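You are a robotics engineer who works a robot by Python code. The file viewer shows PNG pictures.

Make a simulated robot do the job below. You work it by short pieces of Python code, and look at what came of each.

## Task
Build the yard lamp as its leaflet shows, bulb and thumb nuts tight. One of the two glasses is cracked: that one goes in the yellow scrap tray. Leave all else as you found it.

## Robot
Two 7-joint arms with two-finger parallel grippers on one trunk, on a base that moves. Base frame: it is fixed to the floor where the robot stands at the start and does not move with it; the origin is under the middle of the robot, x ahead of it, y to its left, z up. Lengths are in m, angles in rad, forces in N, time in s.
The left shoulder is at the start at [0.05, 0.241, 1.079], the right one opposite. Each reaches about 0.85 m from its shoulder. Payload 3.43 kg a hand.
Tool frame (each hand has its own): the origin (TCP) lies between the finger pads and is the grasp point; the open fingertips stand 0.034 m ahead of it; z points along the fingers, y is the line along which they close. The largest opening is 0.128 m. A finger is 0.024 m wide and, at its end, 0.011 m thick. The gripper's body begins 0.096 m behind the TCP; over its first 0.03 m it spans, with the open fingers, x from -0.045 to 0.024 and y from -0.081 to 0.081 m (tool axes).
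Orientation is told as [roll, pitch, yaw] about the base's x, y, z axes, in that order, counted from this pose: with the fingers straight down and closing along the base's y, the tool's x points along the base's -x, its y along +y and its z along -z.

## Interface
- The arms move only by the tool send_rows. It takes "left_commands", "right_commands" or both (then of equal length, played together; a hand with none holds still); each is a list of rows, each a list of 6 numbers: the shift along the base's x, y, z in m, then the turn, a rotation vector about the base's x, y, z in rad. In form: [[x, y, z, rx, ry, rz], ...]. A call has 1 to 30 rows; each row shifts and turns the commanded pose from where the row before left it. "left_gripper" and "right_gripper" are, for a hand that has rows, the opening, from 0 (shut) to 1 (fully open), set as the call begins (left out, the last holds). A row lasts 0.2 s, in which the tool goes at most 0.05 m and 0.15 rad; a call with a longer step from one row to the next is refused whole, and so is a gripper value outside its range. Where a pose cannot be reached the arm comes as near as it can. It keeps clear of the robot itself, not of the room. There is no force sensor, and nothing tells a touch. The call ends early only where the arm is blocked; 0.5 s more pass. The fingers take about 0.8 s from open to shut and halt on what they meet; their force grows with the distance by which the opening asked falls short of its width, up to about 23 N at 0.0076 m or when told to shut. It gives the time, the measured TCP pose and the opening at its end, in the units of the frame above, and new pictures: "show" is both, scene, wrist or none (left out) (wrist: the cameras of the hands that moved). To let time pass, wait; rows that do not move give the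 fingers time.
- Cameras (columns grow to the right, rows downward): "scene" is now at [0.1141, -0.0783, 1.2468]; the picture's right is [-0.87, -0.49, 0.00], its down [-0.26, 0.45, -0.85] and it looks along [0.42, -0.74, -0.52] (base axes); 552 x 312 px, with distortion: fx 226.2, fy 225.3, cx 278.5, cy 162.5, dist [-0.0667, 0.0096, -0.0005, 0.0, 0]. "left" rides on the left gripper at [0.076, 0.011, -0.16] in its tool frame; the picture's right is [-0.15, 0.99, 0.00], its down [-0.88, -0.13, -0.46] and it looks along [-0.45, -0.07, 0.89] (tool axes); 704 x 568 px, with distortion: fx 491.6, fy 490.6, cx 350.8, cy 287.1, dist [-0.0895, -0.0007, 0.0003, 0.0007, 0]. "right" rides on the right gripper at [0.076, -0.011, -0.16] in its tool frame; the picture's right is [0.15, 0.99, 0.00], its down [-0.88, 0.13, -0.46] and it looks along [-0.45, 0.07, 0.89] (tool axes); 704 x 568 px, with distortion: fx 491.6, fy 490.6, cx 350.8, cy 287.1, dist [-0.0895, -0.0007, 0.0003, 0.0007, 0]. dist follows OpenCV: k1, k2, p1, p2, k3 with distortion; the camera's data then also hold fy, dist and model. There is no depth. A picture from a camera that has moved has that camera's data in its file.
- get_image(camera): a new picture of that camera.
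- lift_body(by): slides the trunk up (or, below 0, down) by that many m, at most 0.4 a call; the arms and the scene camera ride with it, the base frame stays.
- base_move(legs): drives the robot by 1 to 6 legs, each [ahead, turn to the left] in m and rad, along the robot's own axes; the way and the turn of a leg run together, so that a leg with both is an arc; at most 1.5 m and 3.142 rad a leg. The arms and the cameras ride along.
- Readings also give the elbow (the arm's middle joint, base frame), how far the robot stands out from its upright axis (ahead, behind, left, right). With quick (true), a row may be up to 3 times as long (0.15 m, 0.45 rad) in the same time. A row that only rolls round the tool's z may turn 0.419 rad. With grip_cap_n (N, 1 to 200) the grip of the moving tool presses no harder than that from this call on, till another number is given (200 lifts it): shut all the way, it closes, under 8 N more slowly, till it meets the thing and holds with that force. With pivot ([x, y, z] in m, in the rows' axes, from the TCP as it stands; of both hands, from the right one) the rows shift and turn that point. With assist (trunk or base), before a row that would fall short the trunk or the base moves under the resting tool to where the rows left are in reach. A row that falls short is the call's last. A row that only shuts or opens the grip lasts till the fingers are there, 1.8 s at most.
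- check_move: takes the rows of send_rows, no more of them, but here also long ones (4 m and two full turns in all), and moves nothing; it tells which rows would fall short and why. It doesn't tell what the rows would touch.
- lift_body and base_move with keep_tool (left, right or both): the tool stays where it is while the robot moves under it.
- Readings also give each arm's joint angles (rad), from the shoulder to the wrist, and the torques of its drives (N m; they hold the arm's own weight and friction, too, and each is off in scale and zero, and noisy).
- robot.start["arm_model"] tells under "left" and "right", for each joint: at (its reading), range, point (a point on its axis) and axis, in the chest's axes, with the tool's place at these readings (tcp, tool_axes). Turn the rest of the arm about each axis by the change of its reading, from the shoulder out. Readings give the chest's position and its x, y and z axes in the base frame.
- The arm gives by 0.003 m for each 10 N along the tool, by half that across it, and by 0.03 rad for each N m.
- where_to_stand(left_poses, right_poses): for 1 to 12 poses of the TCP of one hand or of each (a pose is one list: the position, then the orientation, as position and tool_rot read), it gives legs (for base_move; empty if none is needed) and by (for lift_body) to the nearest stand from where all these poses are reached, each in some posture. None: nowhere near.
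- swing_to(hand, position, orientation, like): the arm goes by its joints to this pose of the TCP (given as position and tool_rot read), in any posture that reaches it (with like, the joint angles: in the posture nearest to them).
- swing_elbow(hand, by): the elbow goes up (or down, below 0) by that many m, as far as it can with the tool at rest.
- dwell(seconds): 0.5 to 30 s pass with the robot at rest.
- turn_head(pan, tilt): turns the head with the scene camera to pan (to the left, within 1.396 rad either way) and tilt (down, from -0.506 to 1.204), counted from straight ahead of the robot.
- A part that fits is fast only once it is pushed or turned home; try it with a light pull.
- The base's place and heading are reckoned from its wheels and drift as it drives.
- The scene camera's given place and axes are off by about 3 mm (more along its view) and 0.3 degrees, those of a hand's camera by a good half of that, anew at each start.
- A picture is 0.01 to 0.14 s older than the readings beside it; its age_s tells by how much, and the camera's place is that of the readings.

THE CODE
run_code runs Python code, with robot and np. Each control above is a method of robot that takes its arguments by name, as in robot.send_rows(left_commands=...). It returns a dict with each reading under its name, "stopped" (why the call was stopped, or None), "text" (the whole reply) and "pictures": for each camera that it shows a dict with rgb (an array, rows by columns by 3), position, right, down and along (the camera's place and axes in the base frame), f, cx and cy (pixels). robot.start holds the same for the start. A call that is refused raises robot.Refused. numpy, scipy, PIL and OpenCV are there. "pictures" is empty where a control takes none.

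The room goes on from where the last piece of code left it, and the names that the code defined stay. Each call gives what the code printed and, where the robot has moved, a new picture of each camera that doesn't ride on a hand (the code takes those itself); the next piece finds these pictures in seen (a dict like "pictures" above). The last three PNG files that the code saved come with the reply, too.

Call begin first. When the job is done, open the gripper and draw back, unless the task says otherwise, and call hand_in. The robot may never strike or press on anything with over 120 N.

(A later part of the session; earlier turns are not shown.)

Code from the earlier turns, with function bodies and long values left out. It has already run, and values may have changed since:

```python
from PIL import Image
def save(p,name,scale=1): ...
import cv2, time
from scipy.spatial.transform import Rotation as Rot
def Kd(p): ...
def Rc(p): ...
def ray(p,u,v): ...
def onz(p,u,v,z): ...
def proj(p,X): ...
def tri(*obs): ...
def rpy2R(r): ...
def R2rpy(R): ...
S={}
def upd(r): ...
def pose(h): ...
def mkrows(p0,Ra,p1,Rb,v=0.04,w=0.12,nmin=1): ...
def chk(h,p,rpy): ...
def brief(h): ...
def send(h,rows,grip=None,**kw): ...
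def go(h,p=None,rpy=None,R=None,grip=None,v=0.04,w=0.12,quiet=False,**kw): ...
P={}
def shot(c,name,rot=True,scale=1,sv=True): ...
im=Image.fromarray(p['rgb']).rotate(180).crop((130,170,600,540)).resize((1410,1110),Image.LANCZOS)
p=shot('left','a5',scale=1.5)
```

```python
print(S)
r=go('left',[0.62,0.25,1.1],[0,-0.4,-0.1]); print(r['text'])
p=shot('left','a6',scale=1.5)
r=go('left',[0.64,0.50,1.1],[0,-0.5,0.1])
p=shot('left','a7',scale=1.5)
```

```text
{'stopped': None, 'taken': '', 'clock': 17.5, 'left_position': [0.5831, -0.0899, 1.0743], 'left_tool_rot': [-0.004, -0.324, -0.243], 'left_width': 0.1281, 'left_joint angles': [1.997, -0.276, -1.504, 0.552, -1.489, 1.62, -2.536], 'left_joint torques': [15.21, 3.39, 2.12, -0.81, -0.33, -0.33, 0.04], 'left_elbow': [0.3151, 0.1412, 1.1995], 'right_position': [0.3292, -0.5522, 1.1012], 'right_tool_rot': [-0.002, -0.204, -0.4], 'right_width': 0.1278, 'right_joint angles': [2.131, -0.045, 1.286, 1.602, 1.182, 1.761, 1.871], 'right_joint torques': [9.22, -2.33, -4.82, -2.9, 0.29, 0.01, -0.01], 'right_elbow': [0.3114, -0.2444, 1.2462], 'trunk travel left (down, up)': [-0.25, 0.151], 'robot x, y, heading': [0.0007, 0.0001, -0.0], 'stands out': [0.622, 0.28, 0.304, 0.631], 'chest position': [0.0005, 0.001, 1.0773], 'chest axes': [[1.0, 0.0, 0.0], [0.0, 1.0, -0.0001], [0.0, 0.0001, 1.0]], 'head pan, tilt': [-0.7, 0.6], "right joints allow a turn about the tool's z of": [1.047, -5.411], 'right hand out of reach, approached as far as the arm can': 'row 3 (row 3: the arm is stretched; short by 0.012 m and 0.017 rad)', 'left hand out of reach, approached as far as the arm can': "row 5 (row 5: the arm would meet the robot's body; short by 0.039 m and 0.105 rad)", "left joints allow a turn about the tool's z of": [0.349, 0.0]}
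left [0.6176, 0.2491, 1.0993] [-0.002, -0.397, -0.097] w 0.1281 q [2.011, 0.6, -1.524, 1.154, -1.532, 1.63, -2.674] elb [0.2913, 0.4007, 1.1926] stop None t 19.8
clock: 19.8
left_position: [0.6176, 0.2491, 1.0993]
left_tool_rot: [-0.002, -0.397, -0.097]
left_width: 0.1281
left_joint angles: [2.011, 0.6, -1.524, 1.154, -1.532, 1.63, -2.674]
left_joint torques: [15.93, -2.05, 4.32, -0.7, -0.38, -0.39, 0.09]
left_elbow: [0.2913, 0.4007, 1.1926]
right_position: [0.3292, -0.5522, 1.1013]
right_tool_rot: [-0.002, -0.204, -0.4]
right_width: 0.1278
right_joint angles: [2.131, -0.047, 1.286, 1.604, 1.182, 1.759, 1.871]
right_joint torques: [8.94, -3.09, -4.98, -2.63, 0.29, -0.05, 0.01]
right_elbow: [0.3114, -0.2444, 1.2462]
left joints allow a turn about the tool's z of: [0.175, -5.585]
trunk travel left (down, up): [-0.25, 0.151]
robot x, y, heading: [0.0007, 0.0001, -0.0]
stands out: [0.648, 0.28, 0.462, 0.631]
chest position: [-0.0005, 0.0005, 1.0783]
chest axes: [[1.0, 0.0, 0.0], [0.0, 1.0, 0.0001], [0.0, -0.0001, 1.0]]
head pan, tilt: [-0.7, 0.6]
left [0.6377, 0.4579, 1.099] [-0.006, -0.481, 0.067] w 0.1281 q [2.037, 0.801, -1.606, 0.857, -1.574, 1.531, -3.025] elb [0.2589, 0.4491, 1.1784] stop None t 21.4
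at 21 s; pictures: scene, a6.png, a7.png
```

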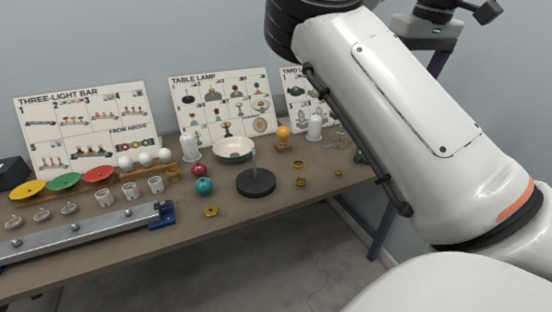

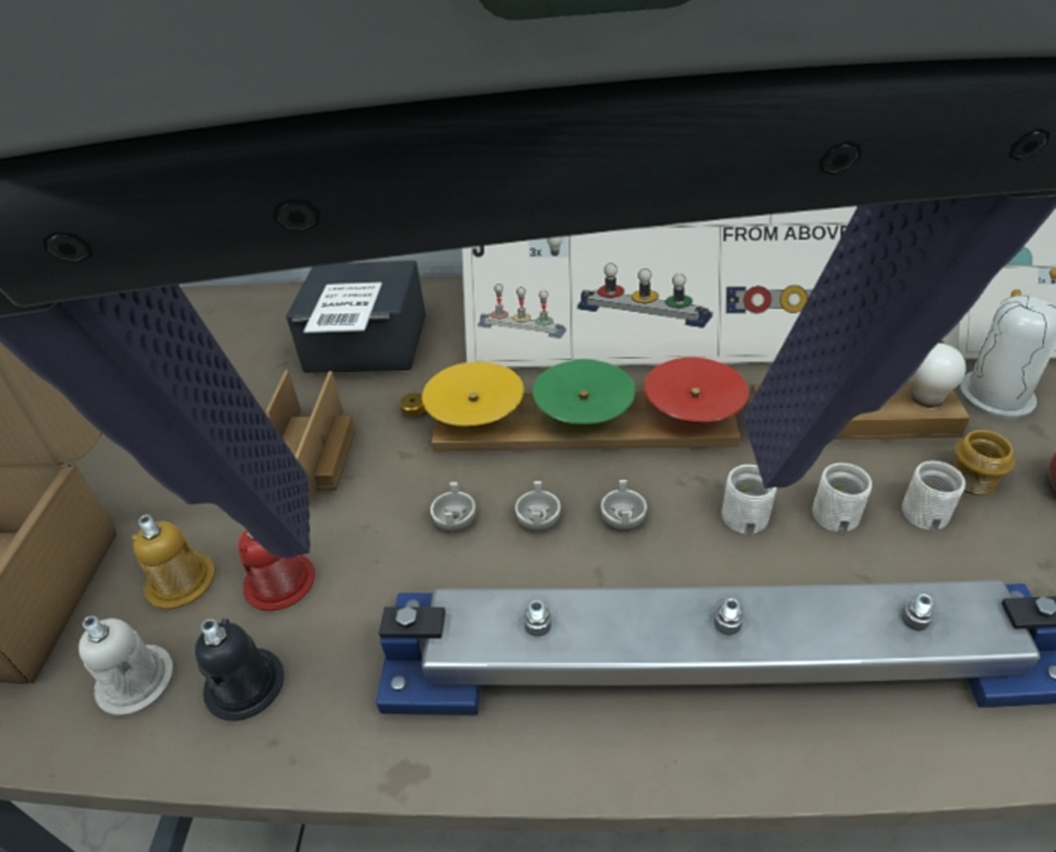

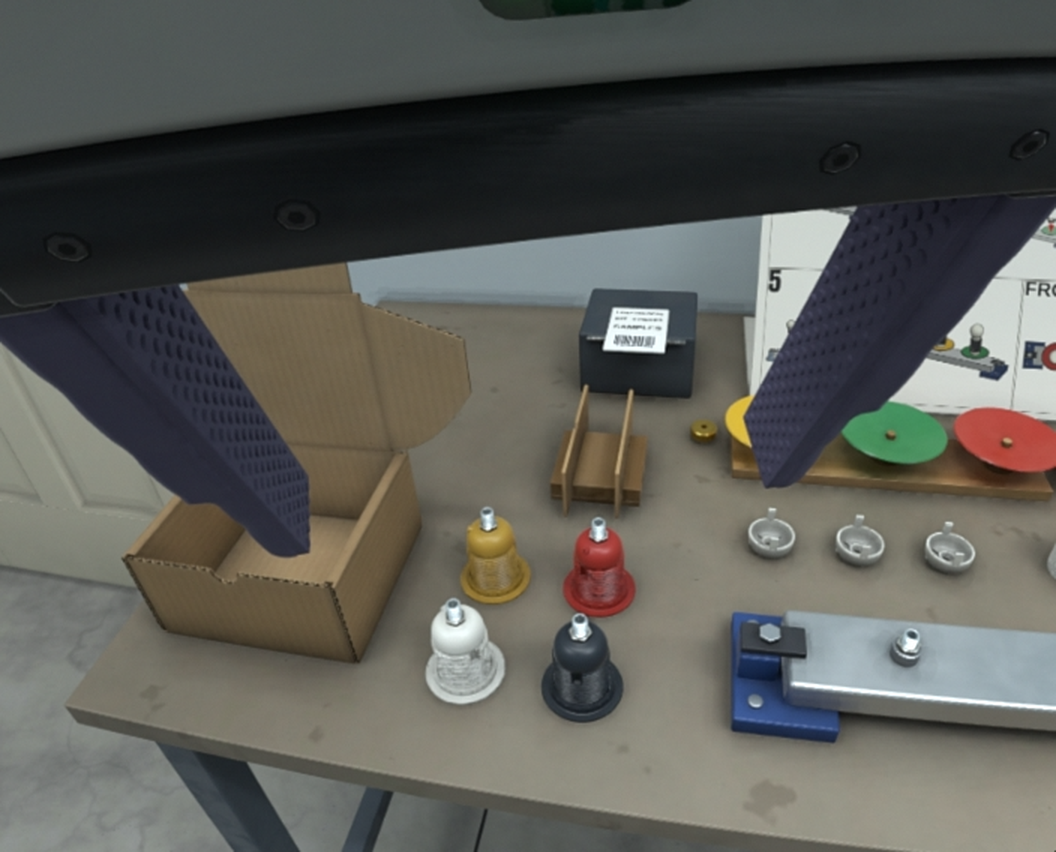

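```python
def ob(name,x,y,s=1.5,x0=0,y0=0):
    p=P[name]; H,W=p['rgb'].shape[:2]
    u=(x+0.5)/s-0.5+x0; v=(y+0.5)/s-0.5+y0
    if W==704: u=W-1-u; v=H-1-v
    return (p,u,v)
th=-0.25
def room(X): 
    c,s=np.cos(th),np.sin(th); return np.array([c*X[0]+s*X[1],-s*X[0]+c*X[1],X[2]])
def T(n,*o):
    X,e=tri(*o); print(n,X,e,'room',room(X)); return X
T('nut2',ob('a6',412,401),ob('a7',703,428))
T('nut1',ob('a1',534,612),ob('a4',253,792))
T('studL',ob('a1',684,524),ob('a4',440,652))
T('cageknob',ob('a1',665,315),ob('a4',406,377),ob('a2',657,774))
T('holeL',ob('a1',571,430),ob('a4',328,521))
T('holeR',ob('a1',711,414),ob('a4',506,478))
T('gasket',ob('a1',983,553),ob('a4',831,631))
T('crack top',ob('a5',603,280),ob('a6',1027,303))
T('corner',ob('a1',1055,592),ob('a4',943,672))
T('tray',ob('a1',728,290),ob('a4',524,319),ob('a2',757,715))
T('stain',ob('a6',408,775),ob('a7',770,798))
T('stain',ob('a1',460,510),ob('a4',180,648))
for n,x,y in [('a7',68,708),('a7',900,838),('a6',100,803),('a6',900,813),('a5',700,835),('a1',50,780),('a1',800,660),('a4',943,672),('a4',500,835),('a4',760,420)]:
    X=onz(*ob(n,x,y),0.765); print(X,room(X))
```

```text
nut2 [1.0675 0.2784 0.7698] [0.0006, 0.0006] room [0.9654 0.5338 0.7698]
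nut1 [ 0.475  -0.6256  0.7755] [0.0006, 0.0006] room [ 0.615  -0.4886  0.7755]
studL [ 0.4753 -0.7428  0.8105] [0.0009, 0.0009] room [ 0.6443 -0.6021  0.8105]
cageknob [ 0.6093 -0.8002  0.8832] [0.0015, 0.0001, 0.0015] room [ 0.7883 -0.6246  0.8832]
holeL [ 0.6219 -0.736   0.7683] [0.0002, 0.0002] room [ 0.7847 -0.5593  0.7683]
holeR [ 0.5891 -0.8629  0.7657] [0.0002, 0.0002] room [ 0.7843 -0.6903  0.7657]
gasket [ 0.3643 -0.9565  0.7827] [0.0004, 0.0004] room [ 0.5896 -0.8367  0.7827]
crack top [ 0.9281 -0.2826  0.8565] [0.0008, 0.0008] room [ 0.9692 -0.0442  0.8565]
corner [ 0.309  -1.0001  0.7697] [0.0059, 0.0059] room [ 0.5469 -0.8925  0.7697]
tray [ 0.7047 -0.9572  0.7996] [0.0032, 0.0014, 0.0036] room [ 0.9196 -0.7531  0.7996]
stain [0.7074 0.3265 0.7532] [0.0006, 0.0006] room [0.6047 0.4914 0.7532]
stain [ 0.5883 -0.618   0.7596] [0.0002, 0.0002] room [ 0.723  -0.4532  0.7596]
[0.8086 0.8019 0.765 ] [0.5851 0.977  0.765 ]
[0.668 0.263 0.765] [0.5821 0.4201 0.765 ]
[0.7264 0.5207 0.765 ] [0.575  0.6842 0.765 ]
[0.5985 0.0483 0.765 ] [0.5679 0.1949 0.765 ]
[ 0.5484 -0.1601  0.765 ] [ 0.571  -0.0195  0.765 ]
[ 0.4957 -0.3076  0.765 ] [ 0.5564 -0.1754  0.765 ]
[ 0.3662 -0.7775  0.765 ] [ 0.5471 -0.6628  0.765 ]
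[ 0.304  -1.0078  0.765 ] [ 0.5439 -0.9013  0.765 ]
[ 0.3883 -0.7248  0.765 ] [ 0.5555 -0.6062  0.765 ]
[ 0.5275 -1.0726  0.765 ] [ 0.7765 -0.9088  0.765 ]
at 21 s; pictures: none, as the robot has not moved
```

```python
th=-0.272
def base(A):
    c,s=np.cos(th),np.sin(th); return np.array([c*A[0]-s*A[1],s*A[0]+c*A[1],A[2]])
AM=robot.start['arm_model']
def fk(h,q,allp=False):
    m=AM[h]; R=np.eye(3); t=np.zeros(3); pts=[];axs=[]
    for i in range(7):
        ax=np.array(m['axis'][i]); ax=ax/np.linalg.norm(ax); pt=np.array(m['point'][i])
        pts.append(R@pt+t); axs.append(R@ax)
        Ri=cv2.Rodrigues(ax*(q[i]-m['at'][i]))[0]
        t=R@(pt-Ri@pt)+t; R=R@Ri
    p=R@np.array(m['tcp'])+t; Rt=R@np.array(m['tool_axes']).T
    return (p,Rt,np.array(pts),np.array(axs)) if allp else (p,Rt)
def chest(): return np.array(S['chest position']),np.array(S['chest axes']).T
for h in ['left','right']:
    c,Rch=chest(); p,R,pts,_=fk(h,S[h+'_joint angles'],True)
    print(h,c+Rch@p,R2rpy(Rch@R),S[h+'_position'],S[h+'_tool_rot'],c+Rch@pts[3])
def ik(h,p,R,q0,c=None,Rch=None,it=200):
    if c is None: c,Rch=chest()
    pt=Rch.T@(np.array(p)-c); Rt=Rch.T@R
    rg=np.array(AM[h]['range']); q=np.array(q0,float)
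    for k in range(it):
        pp,RR,pts,axs=fk(h,q,True)
        e=np.r_[pt-pp,0.3*Rot.from_matrix(Rt@RR.T).as_rotvec()]
        if np.linalg.norm(e)<1e-4: break
        J=np.vstack([np.cross(axs,pp-pts).T,0.3*axs.T])
        dq=J.T@np.linalg.solve(J@J.T+1e-3*np.eye(6),e)
        dq*=min(1,0.3/np.abs(dq).max())
        q=np.clip(q+dq,rg[:,0]+0.05,rg[:,1]-0.05)
    return q,np.linalg.norm(e),c+Rch@pts[3]
def upd(r):
    for k in [k for k in S if 'reach' in k or 'allow' in k]: del S[k]
    for k,v in r.items():
        if k not in('pictures','text'): S[k]=v
        if 'out of reach' in k or 'block' in k: print('!!',k,v)
    return r
for n,X in dict(nut2=[1.0675,0.2784,0.77],crack=[0.9281,-0.2826,0.85],gasket=[0.3643,-0.9565,0.78],stud=[0.4753,-0.7428,0.81],tray=[0.7047,-0.9572,0.8]).items(): print(n,room(X))
# look at own body from the left
r=go('left',[0.45,0.5,1.12],[0,0,1.2])
r=go('left',[0.25,0.66,1.0],[0,0,2.8])
r=go('left',[0.15,0.62,1.0],[0,-0.45,4.6])
p=shot('left','body',scale=1.2)
```

```text
left [0.6362 0.4589 1.0994] [-0.0055 -0.4814  0.0673] [0.6377, 0.4579, 1.099] [-0.006, -0.481, 0.067] [0.2551 0.4496 1.1802]
right [ 0.3287 -0.5525  1.1015] [-0.0027 -0.204  -0.3997] [0.3292, -0.5521, 1.1014] [-0.002, -0.204, -0.4] [ 0.309  -0.2459  1.2477]
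nut2 [0.9535 0.555  0.77  ]
crack [ 0.9699 -0.0229  0.85  ]
gasket [ 0.6079 -0.8235  0.78  ]
stud [ 0.6574 -0.5878  0.81  ]
tray [ 0.936  -0.7327  0.8   ]
left [0.4491, 0.5023, 1.1203] [0.004, -0.001, 1.209] w 0.1281 q [2.459, 0.948, -2.107, 1.019, -1.269, 2.012, -1.932] elb [0.1801, 0.4818, 1.2246] stop None t 24.1
!! left hand out of reach, approached as far as the arm can row 8 (row 8: joint 1, 3, 6 at its end (1 is at the shoulder); short by 0.018 m and 0.105 rad)
left [0.3484, 0.581, 1.0587] [0.002, 0.001, 2.015] w 0.1281 q [2.958, 1.312, -2.548, 1.342, -1.395, 2.012, -1.216] elb [0.0827, 0.5361, 1.1611] stop None t 26.1
!! left hand out of reach, approached as far as the arm can row 1 (row 1: joint 1, 3, 6 at its end (1 is at the shoulder); short by 0.009 m and 0.105 rad)
left [0.3485, 0.5809, 1.0587] [0.005, -0.008, 2.025] w 0.1281 q [2.953, 1.309, -2.55, 1.342, -1.395, 2.014, -1.203] elb [0.0837, 0.5381, 1.1667] stop None t 26.6
at 27 s; pictures: scene, body.png
```

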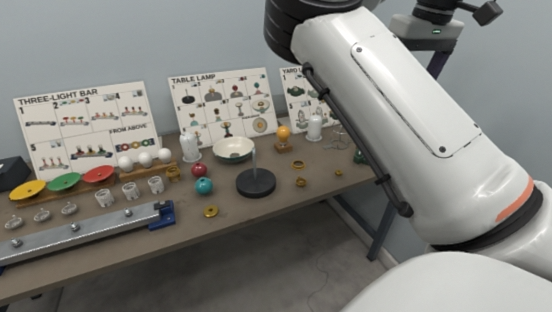

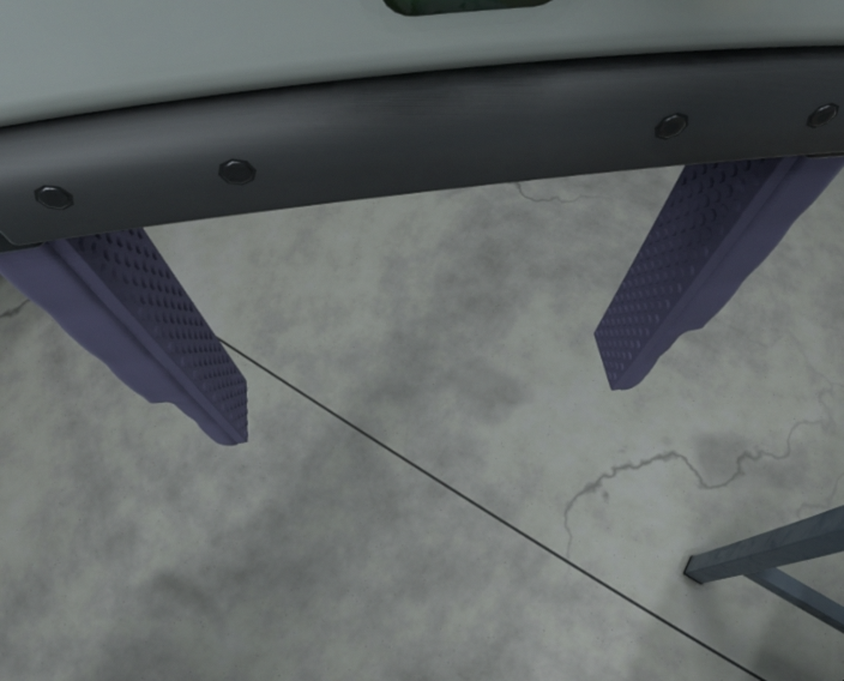

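```python
rng=np.random.default_rng(0)
def margin(h,q):
    rg=np.array(AM[h]['range']); return np.minimum(q-rg[:,0],rg[:,1]-q).min()
def iks(h,p,R,c=None,Rch=None,n=30):
    rg=np.array(AM[h]['range']); out=[]
    for k in range(n):
        q,e,el=ik(h,p,R,rng.uniform(rg[:,0],rg[:,1])*0.8,c,Rch,it=80)
        if e<5e-4: out.append((margin(h,q),q,el))
    out.sort(key=lambda x:-x[0]); return out
for m,q,el in iks('left',[0.2,0.6,0.85],rpy2R([0,-0.4,-1.7]))[:10]: print(round(m,2),q,el)
```

```text
0.59 [ 2.1672  0.5931  1.8894  1.4745  0.7869  1.4141 -0.3111] [0.2566 0.4302 1.21  ]
0.53 [ 0.5813  2.0353 -1.1449  1.4744 -0.7893  1.4158  0.7805] [-0.0112  0.5265  1.1838]
0.51 [ 0.7977  1.9973 -1.2264  1.4744 -0.9084  1.4936  0.8495] [-0.0257  0.5312  1.1592]
0.45 [ 1.9642  0.5452  1.7973  1.4745  0.9937  1.5565 -0.4266] [0.2864 0.4186 1.1703]
0.37 [ 1.2021  1.9557 -1.4125  1.4741  2.0509 -1.6361 -2.2009] [-0.0412  0.5359  1.1151]
0.35 [ 1.8403  0.5239  1.7371  1.4748  1.112   1.6538 -0.4823] [0.2993 0.4134 1.1424]
0.05 [-1.07    1.1645  1.295   1.4747 -1.4331  1.9571  1.0454] [-0.0402  0.5336  1.0216]
0.05 [-1.0699  1.1645  1.295   1.4747 -1.4331  1.9571  1.0454] [-0.0402  0.5336  1.0216]
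0.05 [-1.0702  1.1645  1.2951  1.4746  1.7086 -1.9571 -2.0963] [-0.0402  0.5336  1.0217]
0.05 [-1.07    1.1645  1.295   1.4747 -1.4331  1.9571  1.0454] [-0.0402  0.5336  1.0216]
at 27 s; pictures: none, as the robot has not moved
```

```python
def swing(h,p,rpy,like=None):
    kw={} if like is None else {'like':[float(x) for x in like]}
    r=upd(robot.swing_to(hand=h,position=[float(x) for x in p],orientation=[float(x) for x in rpy],**kw)); brief(h); return r
swing('left',[0.2,0.6,0.85],[0,-0.4,-1.7],[2.1672,0.5931,1.8894,1.4745,0.7869,1.4141,-0.3111])
p=shot('left','body',scale=1.2)
go('left',[0.18,0.55,0.85],[0,-0.9,-1.7])
p=shot('left','body2',scale=1.2)
```

```text
left [0.2001, 0.6001, 0.85] [-0.002, -0.404, -1.701] w 0.1281 q [2.131, 0.59, 1.883, 1.471, 0.817, 1.431, -0.332] elb [0.2643, 0.4302, 1.2033] stop None t 37.5
left [0.181, 0.5494, 0.8494] [0.002, -0.893, -1.701] w 0.1281 q [2.021, 0.819, 2.068, 1.23, 0.648, 1.829, -0.26] elb [0.2307, 0.4788, 1.1574] stop None t 39.0
at 39 s; pictures: scene, body.png, body2.png
```

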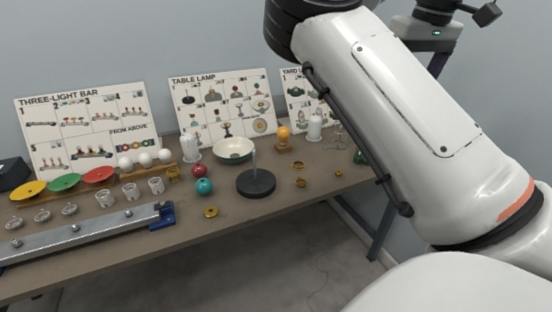

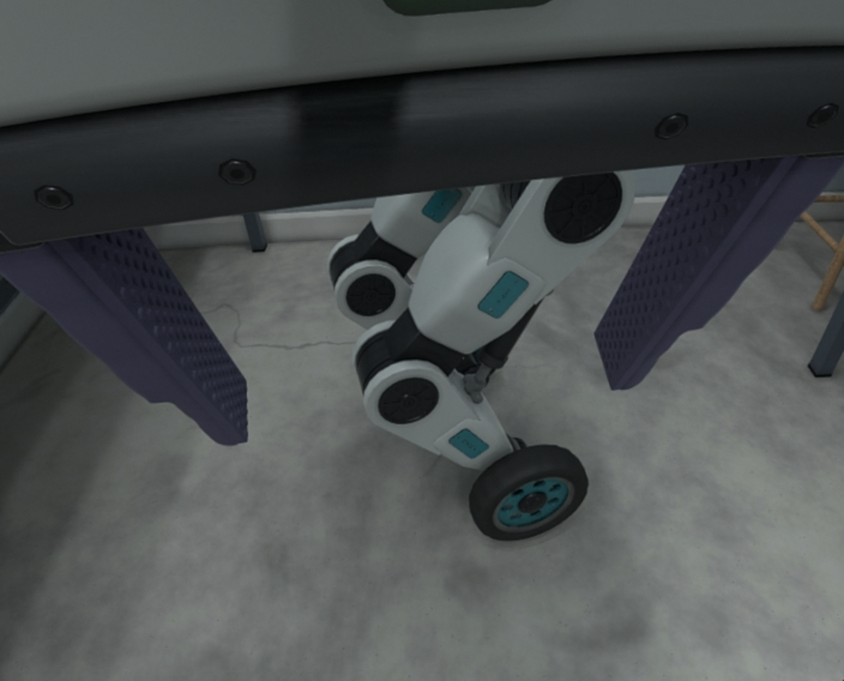

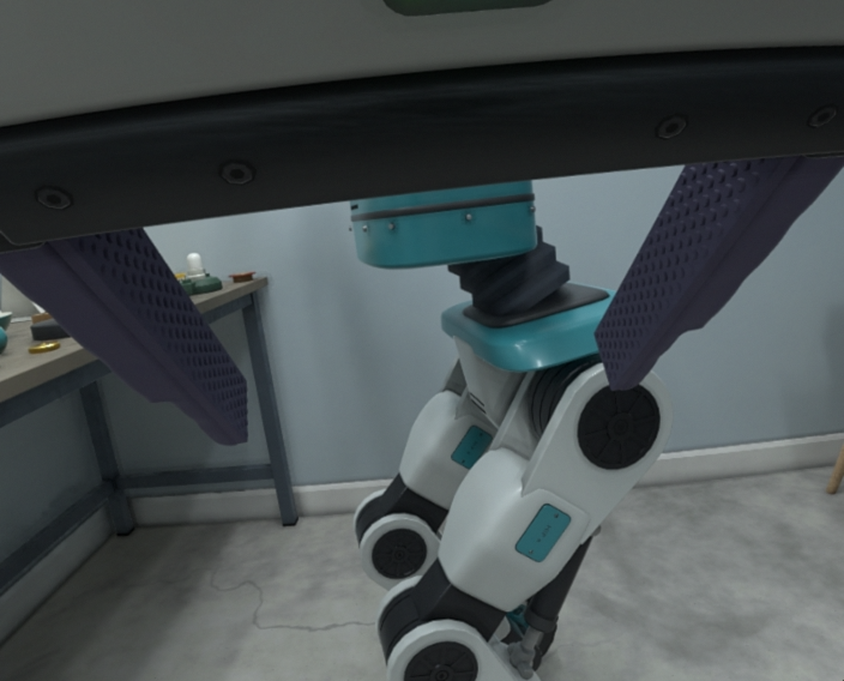

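```python
def Rz(a): return Rot.from_euler('z',a).as_matrix()
def stand(a,b,hd,z): return base([a,b,z]),Rz(hd+th)
c,Rch=stand(0.28,0.37,-0.5,1.16)
for z in [0.795,1.0]:
  for yaw in [-1.57,1.57]:
    print(z,yaw)
    for m,q,el in iks('left',base([0.9535,0.555,z]),rpy2R([0,0,yaw+th]),c,Rch,20)[:4]: print('  ',round(m,2),q,room(el))
print('carry')
for m,q,el in iks('left',[0.36,0.3,1.0],rpy2R([0,0,-1.07]),np.array([0,0,1.16]),np.eye(3),20)[:6]: print('  ',round(m,2),q,el)
```

```text
0.795 -1.57
   0.7 [ 1.4729  1.0419 -1.8661  1.174  -1.4658  1.2018  2.1915] [0.7137 0.7019 1.1373]
   0.6 [ 1.0764  1.036  -1.2134  1.1747 -1.7691  1.4079  2.182 ] [0.7002 0.7083 1.0836]
   0.58 [ 1.0477  1.0303 -1.1645  1.175   1.349  -1.4239 -0.9629] [0.6991 0.708  1.0793]
   0.57 [ 1.5509  1.0272 -1.9985  1.1746  1.7424 -1.1583 -0.9562] [0.7163 0.698  1.1482]
0.795 1.57
   0.67 [ 1.2137  1.053  -1.4413  1.1744 -1.6635  1.3355 -0.9505] [0.705  0.7084 1.1028]
   0.62 [ 1.5172  1.0344 -1.9407  1.1744  1.7127 -1.1775  2.187 ] [0.7152 0.6998 1.1434]
   0.36 [ 1.5598 -0.0379  2.0145  1.1749 -1.7413 -1.1586  0.9663] [0.7149 0.4144 1.148 ]
   0.31 [ 1.1899 -0.0898  1.4029  1.1752 -1.1712 -1.5409  1.0108] [0.6897 0.4116 1.0477]
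1.0 -1.57
   0.39 [ 2.1126 -0.0028  2.1719  1.2411 -2.3094 -1.2761 -2.0218] [0.6852 0.4412 1.3102]
   0.34 [ 1.8789  1.0911 -1.7901  1.2405  1.6861 -1.6686 -0.9303] [0.7023 0.7172 1.2045]
   0.32 [ 1.839   1.0947 -1.7278  1.2407  1.6599 -1.6877 -0.9282] [0.703  0.7173 1.1993]
   0.3 [-0.8538  2.1918  0.6326  1.2415  2.0506 -1.4175 -1.0067] [0.692  0.6991 1.2727]
1.0 1.57
   0.33 [-0.8254  2.2166  0.5668  1.2413  2.0953 -1.3905  2.1181] [0.691 0.695 1.28 ]
   0.3 [ 1.8049  1.0969 -1.6749  1.241   1.6378 -1.7039  2.2132] [0.7036 0.7173 1.1949]
   0.28 [ 1.7095 -0.1197  1.5282  1.241  -1.6823 -1.6709  0.9402] [0.7007 0.3953 1.2037]
   0.22 [ 1.6246  1.0938 -1.3964  1.2406 -1.62    1.7889 -0.9278] [0.707  0.715  1.1721]
carry
   0.36 [-0.4872  2.1229  0.5614  2.1539  1.9845 -1.3163 -0.2586] [0.1453 0.4995 1.3038]
   0.34 [-0.8112  1.9682  0.9735  2.1536  1.8623 -1.522  -0.1823] [0.1558 0.5206 1.245 ]
   0.2 [ 1.5394  1.2175 -1.2613  2.1531  1.7185 -1.81   -0.1182] [0.1752 0.5254 1.1622]
   0.15 [-0.4206  2.1889  0.4624  2.1537 -1.1079  1.2459  2.8486] [0.1427 0.4886 1.3234]
   0.13 [-0.4647  2.1434  0.5287  2.1536 -1.1419  1.2941  2.8726] [0.1445 0.4962 1.31  ]
   0.05 [ 1.2054  1.1468 -0.8687  2.1532  1.6488 -1.9571 -0.1007] [0.1867 0.5174 1.1215]
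at 39 s; pictures: none, as the robot has not moved
```

```python
r=upd(robot.lift_body(by=0.1)); print(S['chest position'])
go('left',[0.22,0.6,0.97],[0,-0.4,-1.7])
swing('left',[0.42,0.3,1.04],[0,0,-1.07],[1.6,1.15,-1.4,1.95,1.7,-1.75,-0.2])
go('right',[0.33,-0.42,1.12],[0,-0.2,-0.3])
print(S['stands out'])
```

```text
[0.0003, -0.0005, 1.1788]
left [0.2209, 0.5998, 0.971] [0.003, -0.403, -1.697] w 0.1281 q [2.161, 0.553, 1.869, 1.438, 0.806, 1.484, -0.271] elb [0.2653, 0.4182, 1.3158] stop None t 42.2
Traceback (most recent call last):
  File "code17", line 4, in <module>
    swing('left',[0.42,0.3,1.04],[0,0,-1.07],[1.6,1.15,-1.4,1.95,1.7,-1.75,-0.2])
    ~~~~~^^^^^^^^^^^^^^^^^^^^^^^^^^^^^^^^^^^^^^^^^^^^^^^^^^^^^^^^^^^^^^^^^^^^^^^^
  File "code15", line 4, in swing
    r=upd(robot.swing_to(hand=h,position=[float(x) for x in p],orientation=[float(x) for x in rpy],**kw)); brief(h); return r
          ~~~~~~~~~~~~~~^^^^^^^^^^^^^^^^^^^^^^^^^^^^^^^^^^^^^^^^^^^^^^^^^^^^^^^^^^^^^^^^^^^^^^^^^^^^^^^^
Refused: it found no way there; nothing moved
at 42 s; pictures: scene
```

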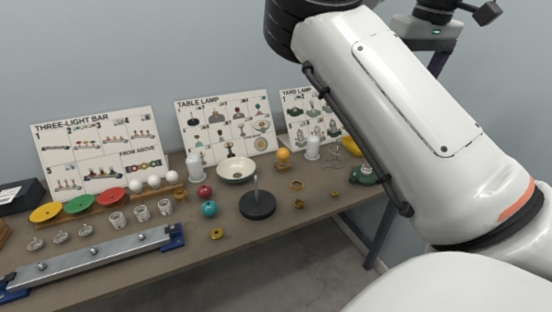

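```python
go('left',[0.40,0.68,1.0],[0,0,-0.9])
p,R=pose('left')
sol=iks('left',p,R,n=30)
for m,q,el in sol[:12]: print('  ',round(m,2),q,el)
```

```text
left [0.3993, 0.68, 0.9995] [-0.007, 0.007, -0.899] w 0.1281 q [1.895, 0.457, 1.813, 0.913, 1.093, 1.461, 0.935] elb [0.306, 0.3943, 1.2601] stop None t 44.3
   0.5 [-0.6555  2.0594  0.0935  0.9129 -0.8844  1.3761  1.702 ] [0.1555 0.5136 1.2833]
   0.36 [-0.7877  1.9035  0.5591  0.9125  1.9058 -1.5245 -1.3564] [0.1408 0.5303 1.2453]
   0.36 [ 2.1498  1.3032 -2.203   0.9124  1.7228 -1.6132 -1.3342] [0.138  0.5354 1.2222]
   0.36 [2.1508 0.5639 2.2061 0.9116 0.5402 1.2743 1.1132] [0.2684 0.4201 1.3078]
   0.28 [-0.7072  2.2866 -0.3462  0.912  -0.3531  1.239   1.5025] [0.1931 0.4791 1.3174]
   0.25 [ 1.5962  1.3343 -1.3742  0.9118 -1.7083  1.7572  1.8081] [0.1415 0.5375 1.185 ]
   0.24 [2.2182 0.611  2.3212 0.9109 0.3668 1.2417 1.1847] [0.254  0.4306 1.316 ]
   0.21 [ 1.5288  0.4679  1.2753  0.9123 -1.3546 -1.7951 -2.2504] [0.3181 0.3976 1.1734]
   0.14 [ 1.4494  0.494   1.1559  0.9124 -1.1936 -1.8692 -2.227 ] [0.3133 0.4038 1.1548]
   0.09 [ 1.1132  1.2405 -0.57    0.912   1.0825 -1.9164 -1.3868] [0.1568 0.5305 1.1449]
   0.05 [ 2.3212  1.253  -2.5137  0.9119 -1.2735  1.5425  1.791 ] [0.14   0.5316 1.2406]
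   0.05 [-1.1019  1.8214  1.1135  0.912   1.6553 -1.647  -1.3307] [0.1381 0.5366 1.2135]
at 44 s; pictures: scene
```

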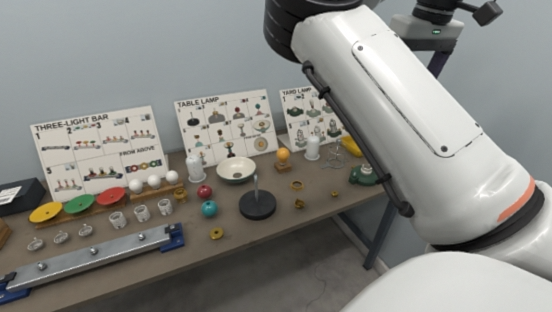

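```python
for like in ([1.8,1.33,-1.7,0.91,1.65,-1.68,-1.33],[1.8,1.33,-1.7,0.91,-1.5,1.68,1.8]):
    try:
        swing('left',[0.40,0.68,1.0],[0,0,-0.9],like); break
    except robot.Refused as e: print(e)
```

```text
it found no way there; nothing moved
it found no way there; nothing moved
at 44 s; pictures: scene
```

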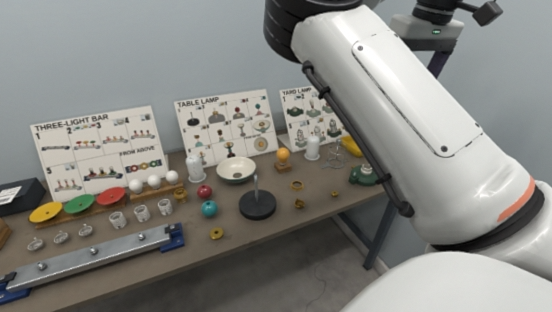

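```python
def swq(h,q):
    c,Rch=chest(); p,R=fk(h,q); p=c+Rch@p; R=Rch@R
    print('->',p,room(p))
    return swing(h,p,R2rpy(R),q)
for q in ([1.5,0.85,1.0,0.6,0.5,0.6,0.0],[1.5,1.25,-0.9,0.6,1.2,-0.6,-0.6]):
    try: swq('left',q)
    except robot.Refused as e: print(e); break
```

```text
-> [0.2325 0.9728 1.3175] [-0.0374  0.9995  1.3175]
left [0.2324, 0.9746, 1.3178] [-1.846, 0.116, -2.769] w 0.1281 q [1.852, 0.784, 1.599, 0.597, -0.716, 0.632, 0.445] elb [0.2475, 0.4722, 1.2325] stop None t 47.2
-> [0.5454 0.8753 1.198 ] [0.2902 0.9897 1.198 ]
left [0.5455, 0.8766, 1.1973] [0.964, -1.052, -0.381] w 0.1281 q [1.428, 1.236, -0.763, 0.599, 1.147, -0.613, -0.616] elb [0.1652, 0.529, 1.182] stop None t 51.8
at 52 s; pictures: scene
```

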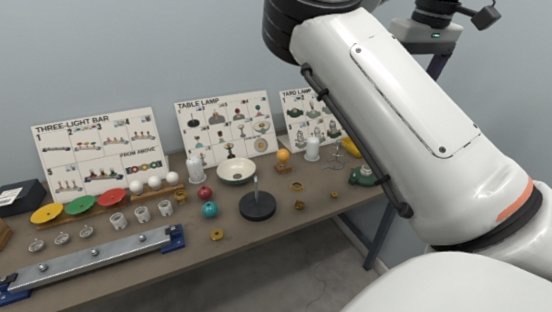

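```python
swing('left',[0.45,0.55,1.05],[0,0,-0.9],[1.8,1.2,-1.7,1.2,1.65,-1.68,-1.0])
go('left',[0.42,0.3,1.04],[0,0,-1.07])
go('right',[0.33,-0.42,1.12],[0,-0.2,-0.3])
print(S['stands out'])
r=upd(robot.turn_head(pan=0.3,tilt=0.7))
```

```text
left [0.4503, 0.5491, 1.0499] [0.002, -0.002, -0.894] w 0.1281 q [1.883, 1.265, -1.649, 1.269, 1.595, -1.805, -0.895] elb [0.1568, 0.5295, 1.2142] stop None t 53.8
left [0.4181, 0.3003, 1.0389] [-0.002, 0.004, -1.077] w 0.1281 q [1.874, 1.084, -1.639, 1.909, 1.772, -1.716, -0.241] elb [0.2044, 0.5063, 1.2295] stop None t 55.8
right [0.3308, -0.4188, 1.1214] [-0.001, -0.198, -0.302] w 0.1278 q [2.882, -0.278, 2.272, 2.121, 0.585, 0.958, 2.318] elb [0.1417, -0.1735, 1.4708] stop None t 58.3
[0.497, 0.28, 0.57, 0.5]
at 60 s; pictures: scene
```

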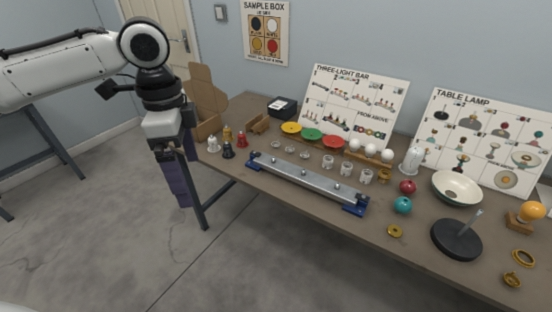

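```python
def rpose():
    x,y,h=S['robot x, y, heading']; A=room([x,y,0]); return np.array([A[0],A[1],h-th])
def wrap(a): return (a+np.pi)%(2*np.pi)-np.pi
def drive(legs):
    r=upd(robot.base_move(legs=[[float(a),float(b)] for a,b in legs])); print('stopped',r['stopped'],'room pose',rpose(),S['stands out']); return r
drive([[0,0.651],[0.464,0]])
drive([[0,wrap(-0.5-rpose()[2])]])
brief('left');brief('right'); print(room(pose('left')[0]))
```

```text
stopped None room pose [0.2834 0.3637 0.907 ] [0.498, 0.28, 0.57, 0.5]
stopped None room pose [ 0.278   0.3641 -0.454 ] [0.496, 0.28, 0.57, 0.5]
left [0.879, 0.2227, 1.0375] [-0.001, 0.004, -1.8] w 0.1281 q [1.868, 1.087, -1.639, 1.913, 1.768, -1.712, -0.241] elb [0.8584, 0.5197, 1.2285] stop None t 68.2
right [0.3342, -0.2564, 1.1207] [0.001, -0.195, -1.025] w 0.1278 q [2.88, -0.274, 2.271, 2.119, 0.586, 0.96, 2.313] elb [0.3603, 0.053, 1.4737] stop None t 68.2
[0.7869 0.4507 1.0375]
at 68 s; pictures: scene
```

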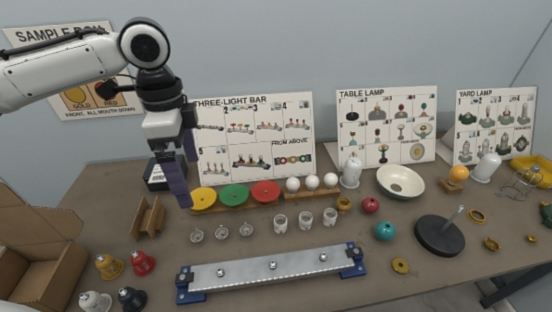

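```python
def gor(h,A,yaw=None,pitch=0,roll=0,**kw):
    return go(h,base(A),None if yaw is None else [roll,pitch,yaw+th],**kw)
gor('left',[0.90,0.56,0.96],-1.5708)
shot('left','n1',scale=1.5)
gor('left',[0.95,0.60,0.90],-1.5708)
shot('left','n2',scale=1.5)
```

```text
left [1.0177, 0.2985, 0.9595] [-0.003, 0.001, -1.841] w 0.1281 q [1.712, 1.197, -1.721, 1.517, 1.623, -1.56, -0.801] elb [0.8506, 0.5491, 1.2015] stop None t 69.7
left [1.0752, 0.3219, 0.8985] [-0.003, 0.001, -1.841] w 0.1281 q [1.569, 1.126, -1.731, 1.222, 1.625, -1.421, -1.026] elb [0.858, 0.5271, 1.1786] stop None t 70.7
at 71 s; pictures: scene, n1.png, n2.png
```

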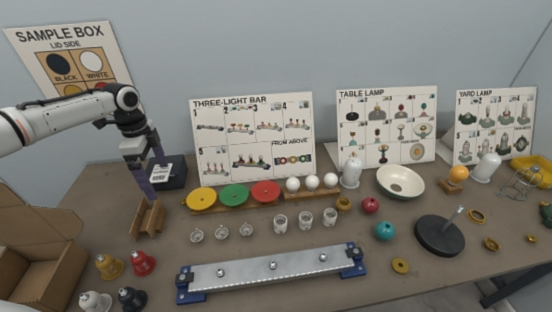

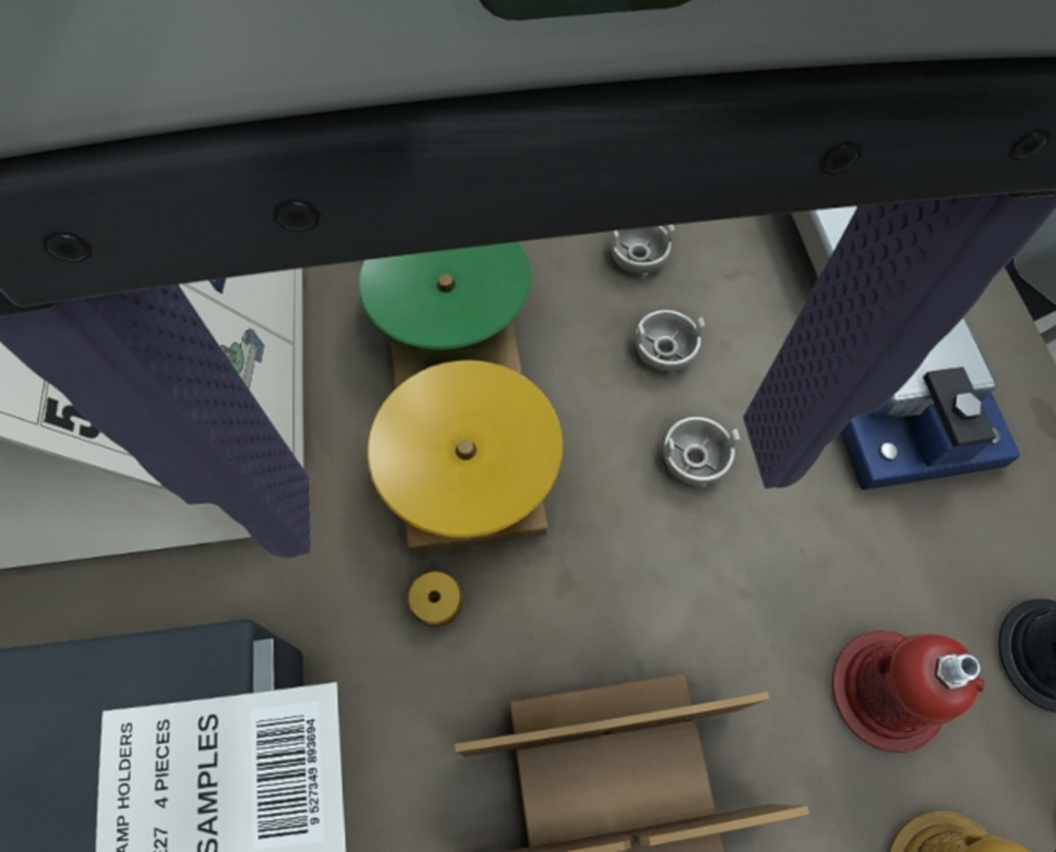

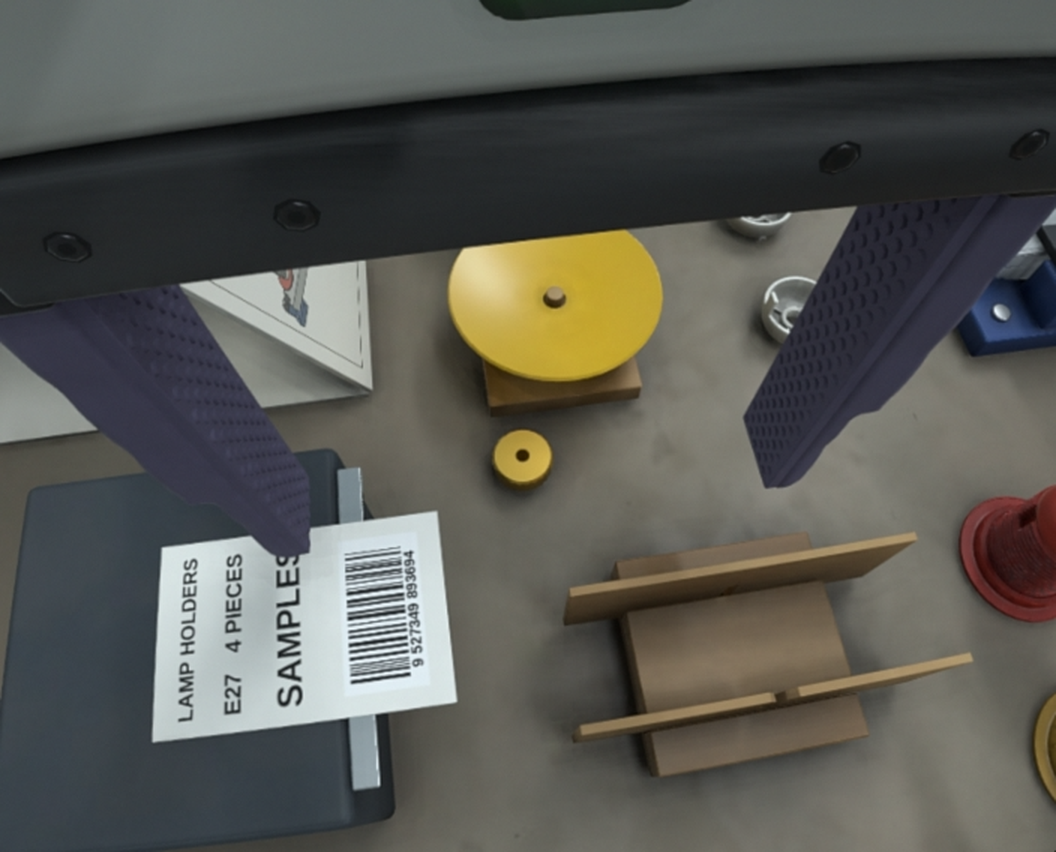

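```python
N2=T('nut2',ob('n1',434,597),ob('n2',522,455.5))
T('peg',ob('n1',465,450),ob('n2',554,296))
T('label corner',ob('n1',337,684),ob('n2',437,512))
T('board corner',ob('n1',409,548),ob('n2',490,416))
T('board corner',ob('n1',547,534),ob('n2',640,397))
T('plate corner',ob('n1',456,746),ob('n2',568,590))
T('latch',ob('n1',274,640),ob('n2',360,468))
print('dish rim',room(onz(*ob('n1',465,537),0.795)))
print('nut edges',room(onz(*ob('n2',493,455),N2[2])),room(onz(*ob('n2',552,455),N2[2])))
```

```text
nut2 [1.0554 0.2689 0.7628] [0.0003, 0.0003] room [0.9443 0.5426 0.7628]
peg [1.0149 0.2137 0.7893] [0.0003, 0.0003] room [0.9201 0.4785 0.7893]
label corner [1.1008 0.3026 0.826 ] [0.0001, 0.0001] room [0.9791 0.5872 0.826 ]
board corner [1.058  0.2345 0.743 ] [0.0012, 0.0012] room [0.9561 0.5101 0.743 ]
board corner [0.9897 0.259  0.7515] [0.0006, 0.0006] room [0.8837 0.5153 0.7515]
plate corner [1.0686 0.3397 0.8028] [0.0001, 0.0001] room [0.938  0.6143 0.8028]
latch [1.1194 0.2759 0.8239] [0.0001, 0.0001] room [1.0041 0.5665 0.8239]
dish rim [0.925  0.5248 0.795 ]
nut edges [0.9567 0.5407 0.7628] [0.931  0.5445 0.7628]
at 71 s; pictures: none, as the robot has not moved
```

```python
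A=room(N2)
gor('left',[A[0],A[1],0.875],-1.92,grip=0.044/0.128)
upd(robot.dwell(seconds=0.5)); brief('left')
shot('left','n3',scale=1.5)
```

```text
left [1.0564, 0.2696, 0.877] [0.003, -0.001, -2.196] w 0.0438 q [1.532, 1.025, -1.752, 1.244, 1.62, -1.36, -1.253] elb [0.8663, 0.4959, 1.1755] stop None t 71.9
left [1.0565, 0.2698, 0.8773] [0.003, -0.001, -2.194] w 0.0438 q [1.534, 1.025, -1.752, 1.244, 1.62, -1.36, -1.253] elb [0.8663, 0.4959, 1.1755] stop None t 72.4
at 72 s; pictures: scene, n3.png
```

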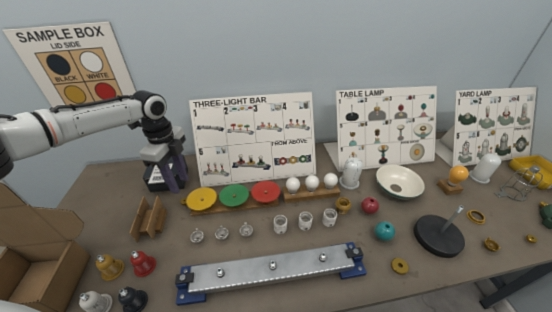

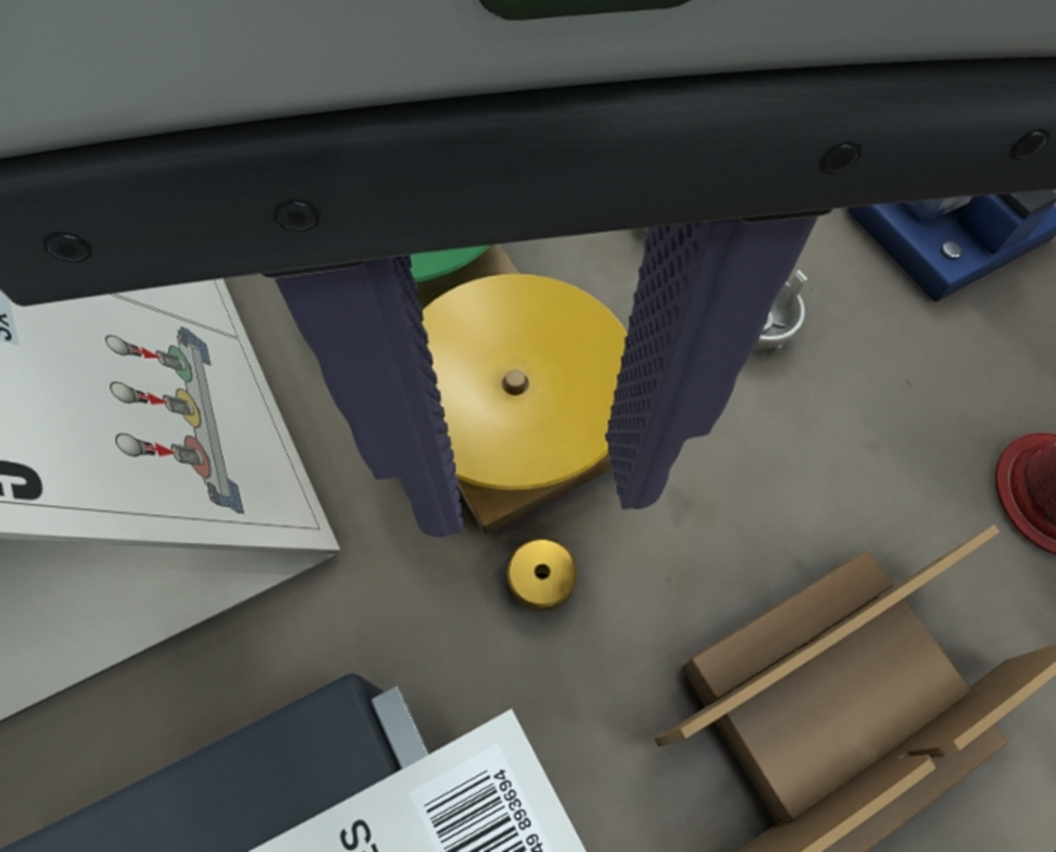

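```python
N2=T('nut2',ob('n1',434,597),ob('n2',522,455.5),ob('n3',542.5,571.5))
T('leaflet corner',ob('n2',372,392),ob('n3',338,550))
T('latch',ob('n1',274,640),ob('n2',360,468),ob('n3',399,687))
go('left',[N2[0],N2[1],0.825],[0,0,-1.92+th],v=0.02)
shot('left','n4',scale=1.5)
```

```text
nut2 [1.0561 0.273  0.7723] [0.0019, 0.0008, 0.0017] room [0.9439 0.5467 0.7723]
leaflet corner [1.1052 0.2136 0.7662] [0.0003, 0.0003] room [1.0071 0.5026 0.7662]
latch [1.1179 0.2805 0.8331] [0.0018, 0.0011, 0.0017] room [1.0015 0.5705 0.8331]
left [1.0563, 0.2714, 0.8251] [0.001, -0.001, -2.194] w 0.0438 q [1.436, 1.0, -1.756, 1.201, 1.609, -1.265, -1.267] elb [0.8686, 0.4865, 1.1497] stop None t 73.4
at 73 s; pictures: scene, n4.png
```

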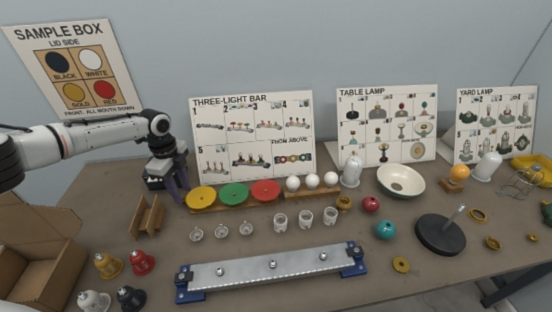

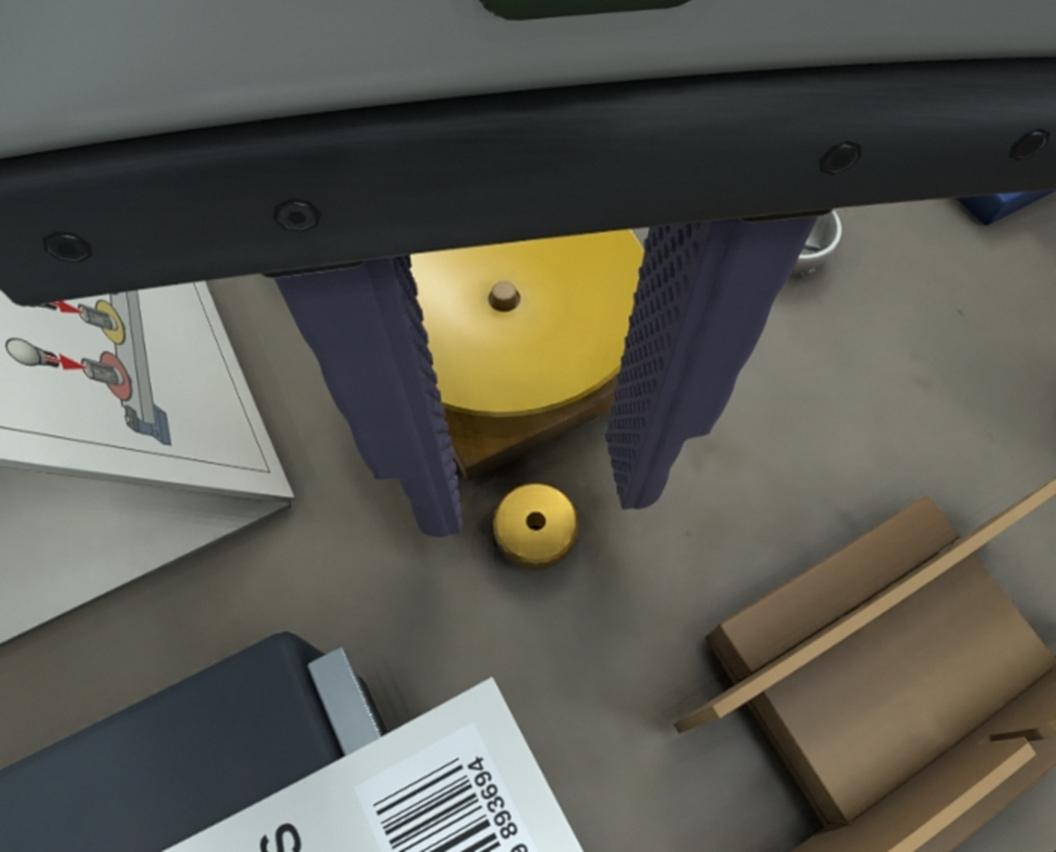

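```python
upd(robot.dwell(seconds=0.7)); brief('left'); shot('left','n5',scale=1.5,sv=False)
print(P['n4']['position'],P['n5']['position'],P['n4']['along'],P['n5']['along'])
g=lambda n: cv2.cvtColor(P[n]['rgb'],cv2.COLOR_RGB2GRAY).astype(np.float32)[100:260,250:450]
print(cv2.phaseCorrelate(g('n4'),g('n5')))
T('nut2',ob('n4',536,521),ob('n3',542.5,571.5))
T('nut2',ob('n4',536,521),ob('n3',542.5,571.5),ob('n1',434,597),ob('n2',522,455.5))
T('nut2',ob('n4',536,521),ob('n2',522,455.5))
T('leaflet corner',ob('n4',292,499),ob('n3',338,550))
T('leaflet corner',ob('n4',292,499),ob('n3',338,550),ob('n2',372,392))
T('board corner',ob('n1',409,548),ob('n2',490,416),ob('n3',484,532),ob('n4',467,478))
for n,d in [('n1',(408,461,597)),('n2',(493,552,455)),('n3',(508,576,571)),('n4',(495,577,521))]:
    for z in (0.765,0.775): print(n,z,np.linalg.norm(onz(*ob(n,d[0],d[2]),z)-onz(*ob(n,d[1],d[2]),z)))
```

```text
left [1.0546, 0.271, 0.8267] [0.003, -0.001, -2.194] w 0.0438 q [1.438, 1.002, -1.756, 1.203, 1.609, -1.265, -1.265] elb [0.8686, 0.4865, 1.1497] stop None t 74.1
[1.1088 0.3261 0.9847] [1.1086 0.3263 0.9861] [-0.3149 -0.3275 -0.8909] [-0.3137 -0.3295 -0.8905]
((-0.024325654468199787, -0.9137039618675828), 0.9680715357661247)
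nut2 [1.0571 0.2755 0.7771] [0.0002, 0.0002] room [0.9442 0.5494 0.7771]
nut2 [1.0561 0.2735 0.7729] [0.0008, 0.0013, 0.0022, 0.0008] room [0.9438 0.5472 0.7729]
nut2 [1.058  0.276  0.7795] [0.0002, 0.0002] room [0.9449 0.5501 0.7795]
leaflet corner [1.1051 0.2143 0.768 ] [0.0002, 0.0002] room [1.0069 0.5033 0.768 ]
leaflet corner [1.1052 0.2136 0.7663] [0.0001, 0.0003, 0.0003] room [1.0072 0.5026 0.7663]
board corner [1.0587 0.2427 0.7585] [0.0037, 0.0011, 0.0019, 0.0014] room [0.9546 0.5183 0.7585]
n1 0.765 0.025735310469781714
n1 0.775 0.025010984253351142
n2 0.765 0.025821227379558734
n2 0.775 0.024944445465142455
n3 0.765 0.02552695865228831
n3 0.775 0.02458569911496197
n4 0.765 0.025681799145042167
n4 0.775 0.024512850617730193
at 74 s; pictures: scene
```

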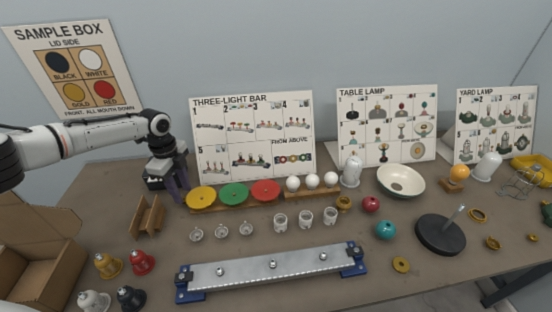

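```python
def rel(h,d=(0,0,0),rv=(0,0,0),n=None,v=0.02,w=0.12,grip=None,quiet=False,**kw):
    d=np.array(d,float); rv=np.array(rv,float)
    if n is None: n=max(1,int(np.ceil(np.linalg.norm(d)/v)),int(np.ceil(np.linalg.norm(rv)/w)))
    r=send(h,[list(map(float,np.r_[d/n,rv/n]))]*n,grip,**kw)
    if not quiet: print(h,S[h+'_position'],S[h+'_tool_rot'],'w',S[h+'_width'],'tq',S[h+'_joint torques'],S['stopped'] or '')
    return r
rel('left',[0.001,0.002,-0.018])
for i in range(3): rel('left',[0,0,-0.003])
shot('left','n6',scale=1.5)
```

```text
left [1.056, 0.2754, 0.8082] [0.003, -0.001, -2.194] w 0.0438 tq [12.86, 0.45, 4.73, -0.65, -0.1, 0.09, 0.02] 
left [1.0559, 0.2737, 0.8042] [0.003, -0.001, -2.194] w 0.0438 tq [13.66, 0.78, 5.08, -0.41, -0.06, 0.05, 0.05] 
left [1.0558, 0.2746, 0.8008] [0.003, -0.001, -2.194] w 0.0438 tq [12.82, 0.63, 4.57, -0.06, -0.04, 0.1, 0.1] 
left [1.0571, 0.273, 0.7988] [0.003, -0.001, -2.194] w 0.0438 tq [12.72, 0.43, 5.26, -0.62, -0.08, 0.14, 0.01]
at 76 s; pictures: scene, n6.png
```

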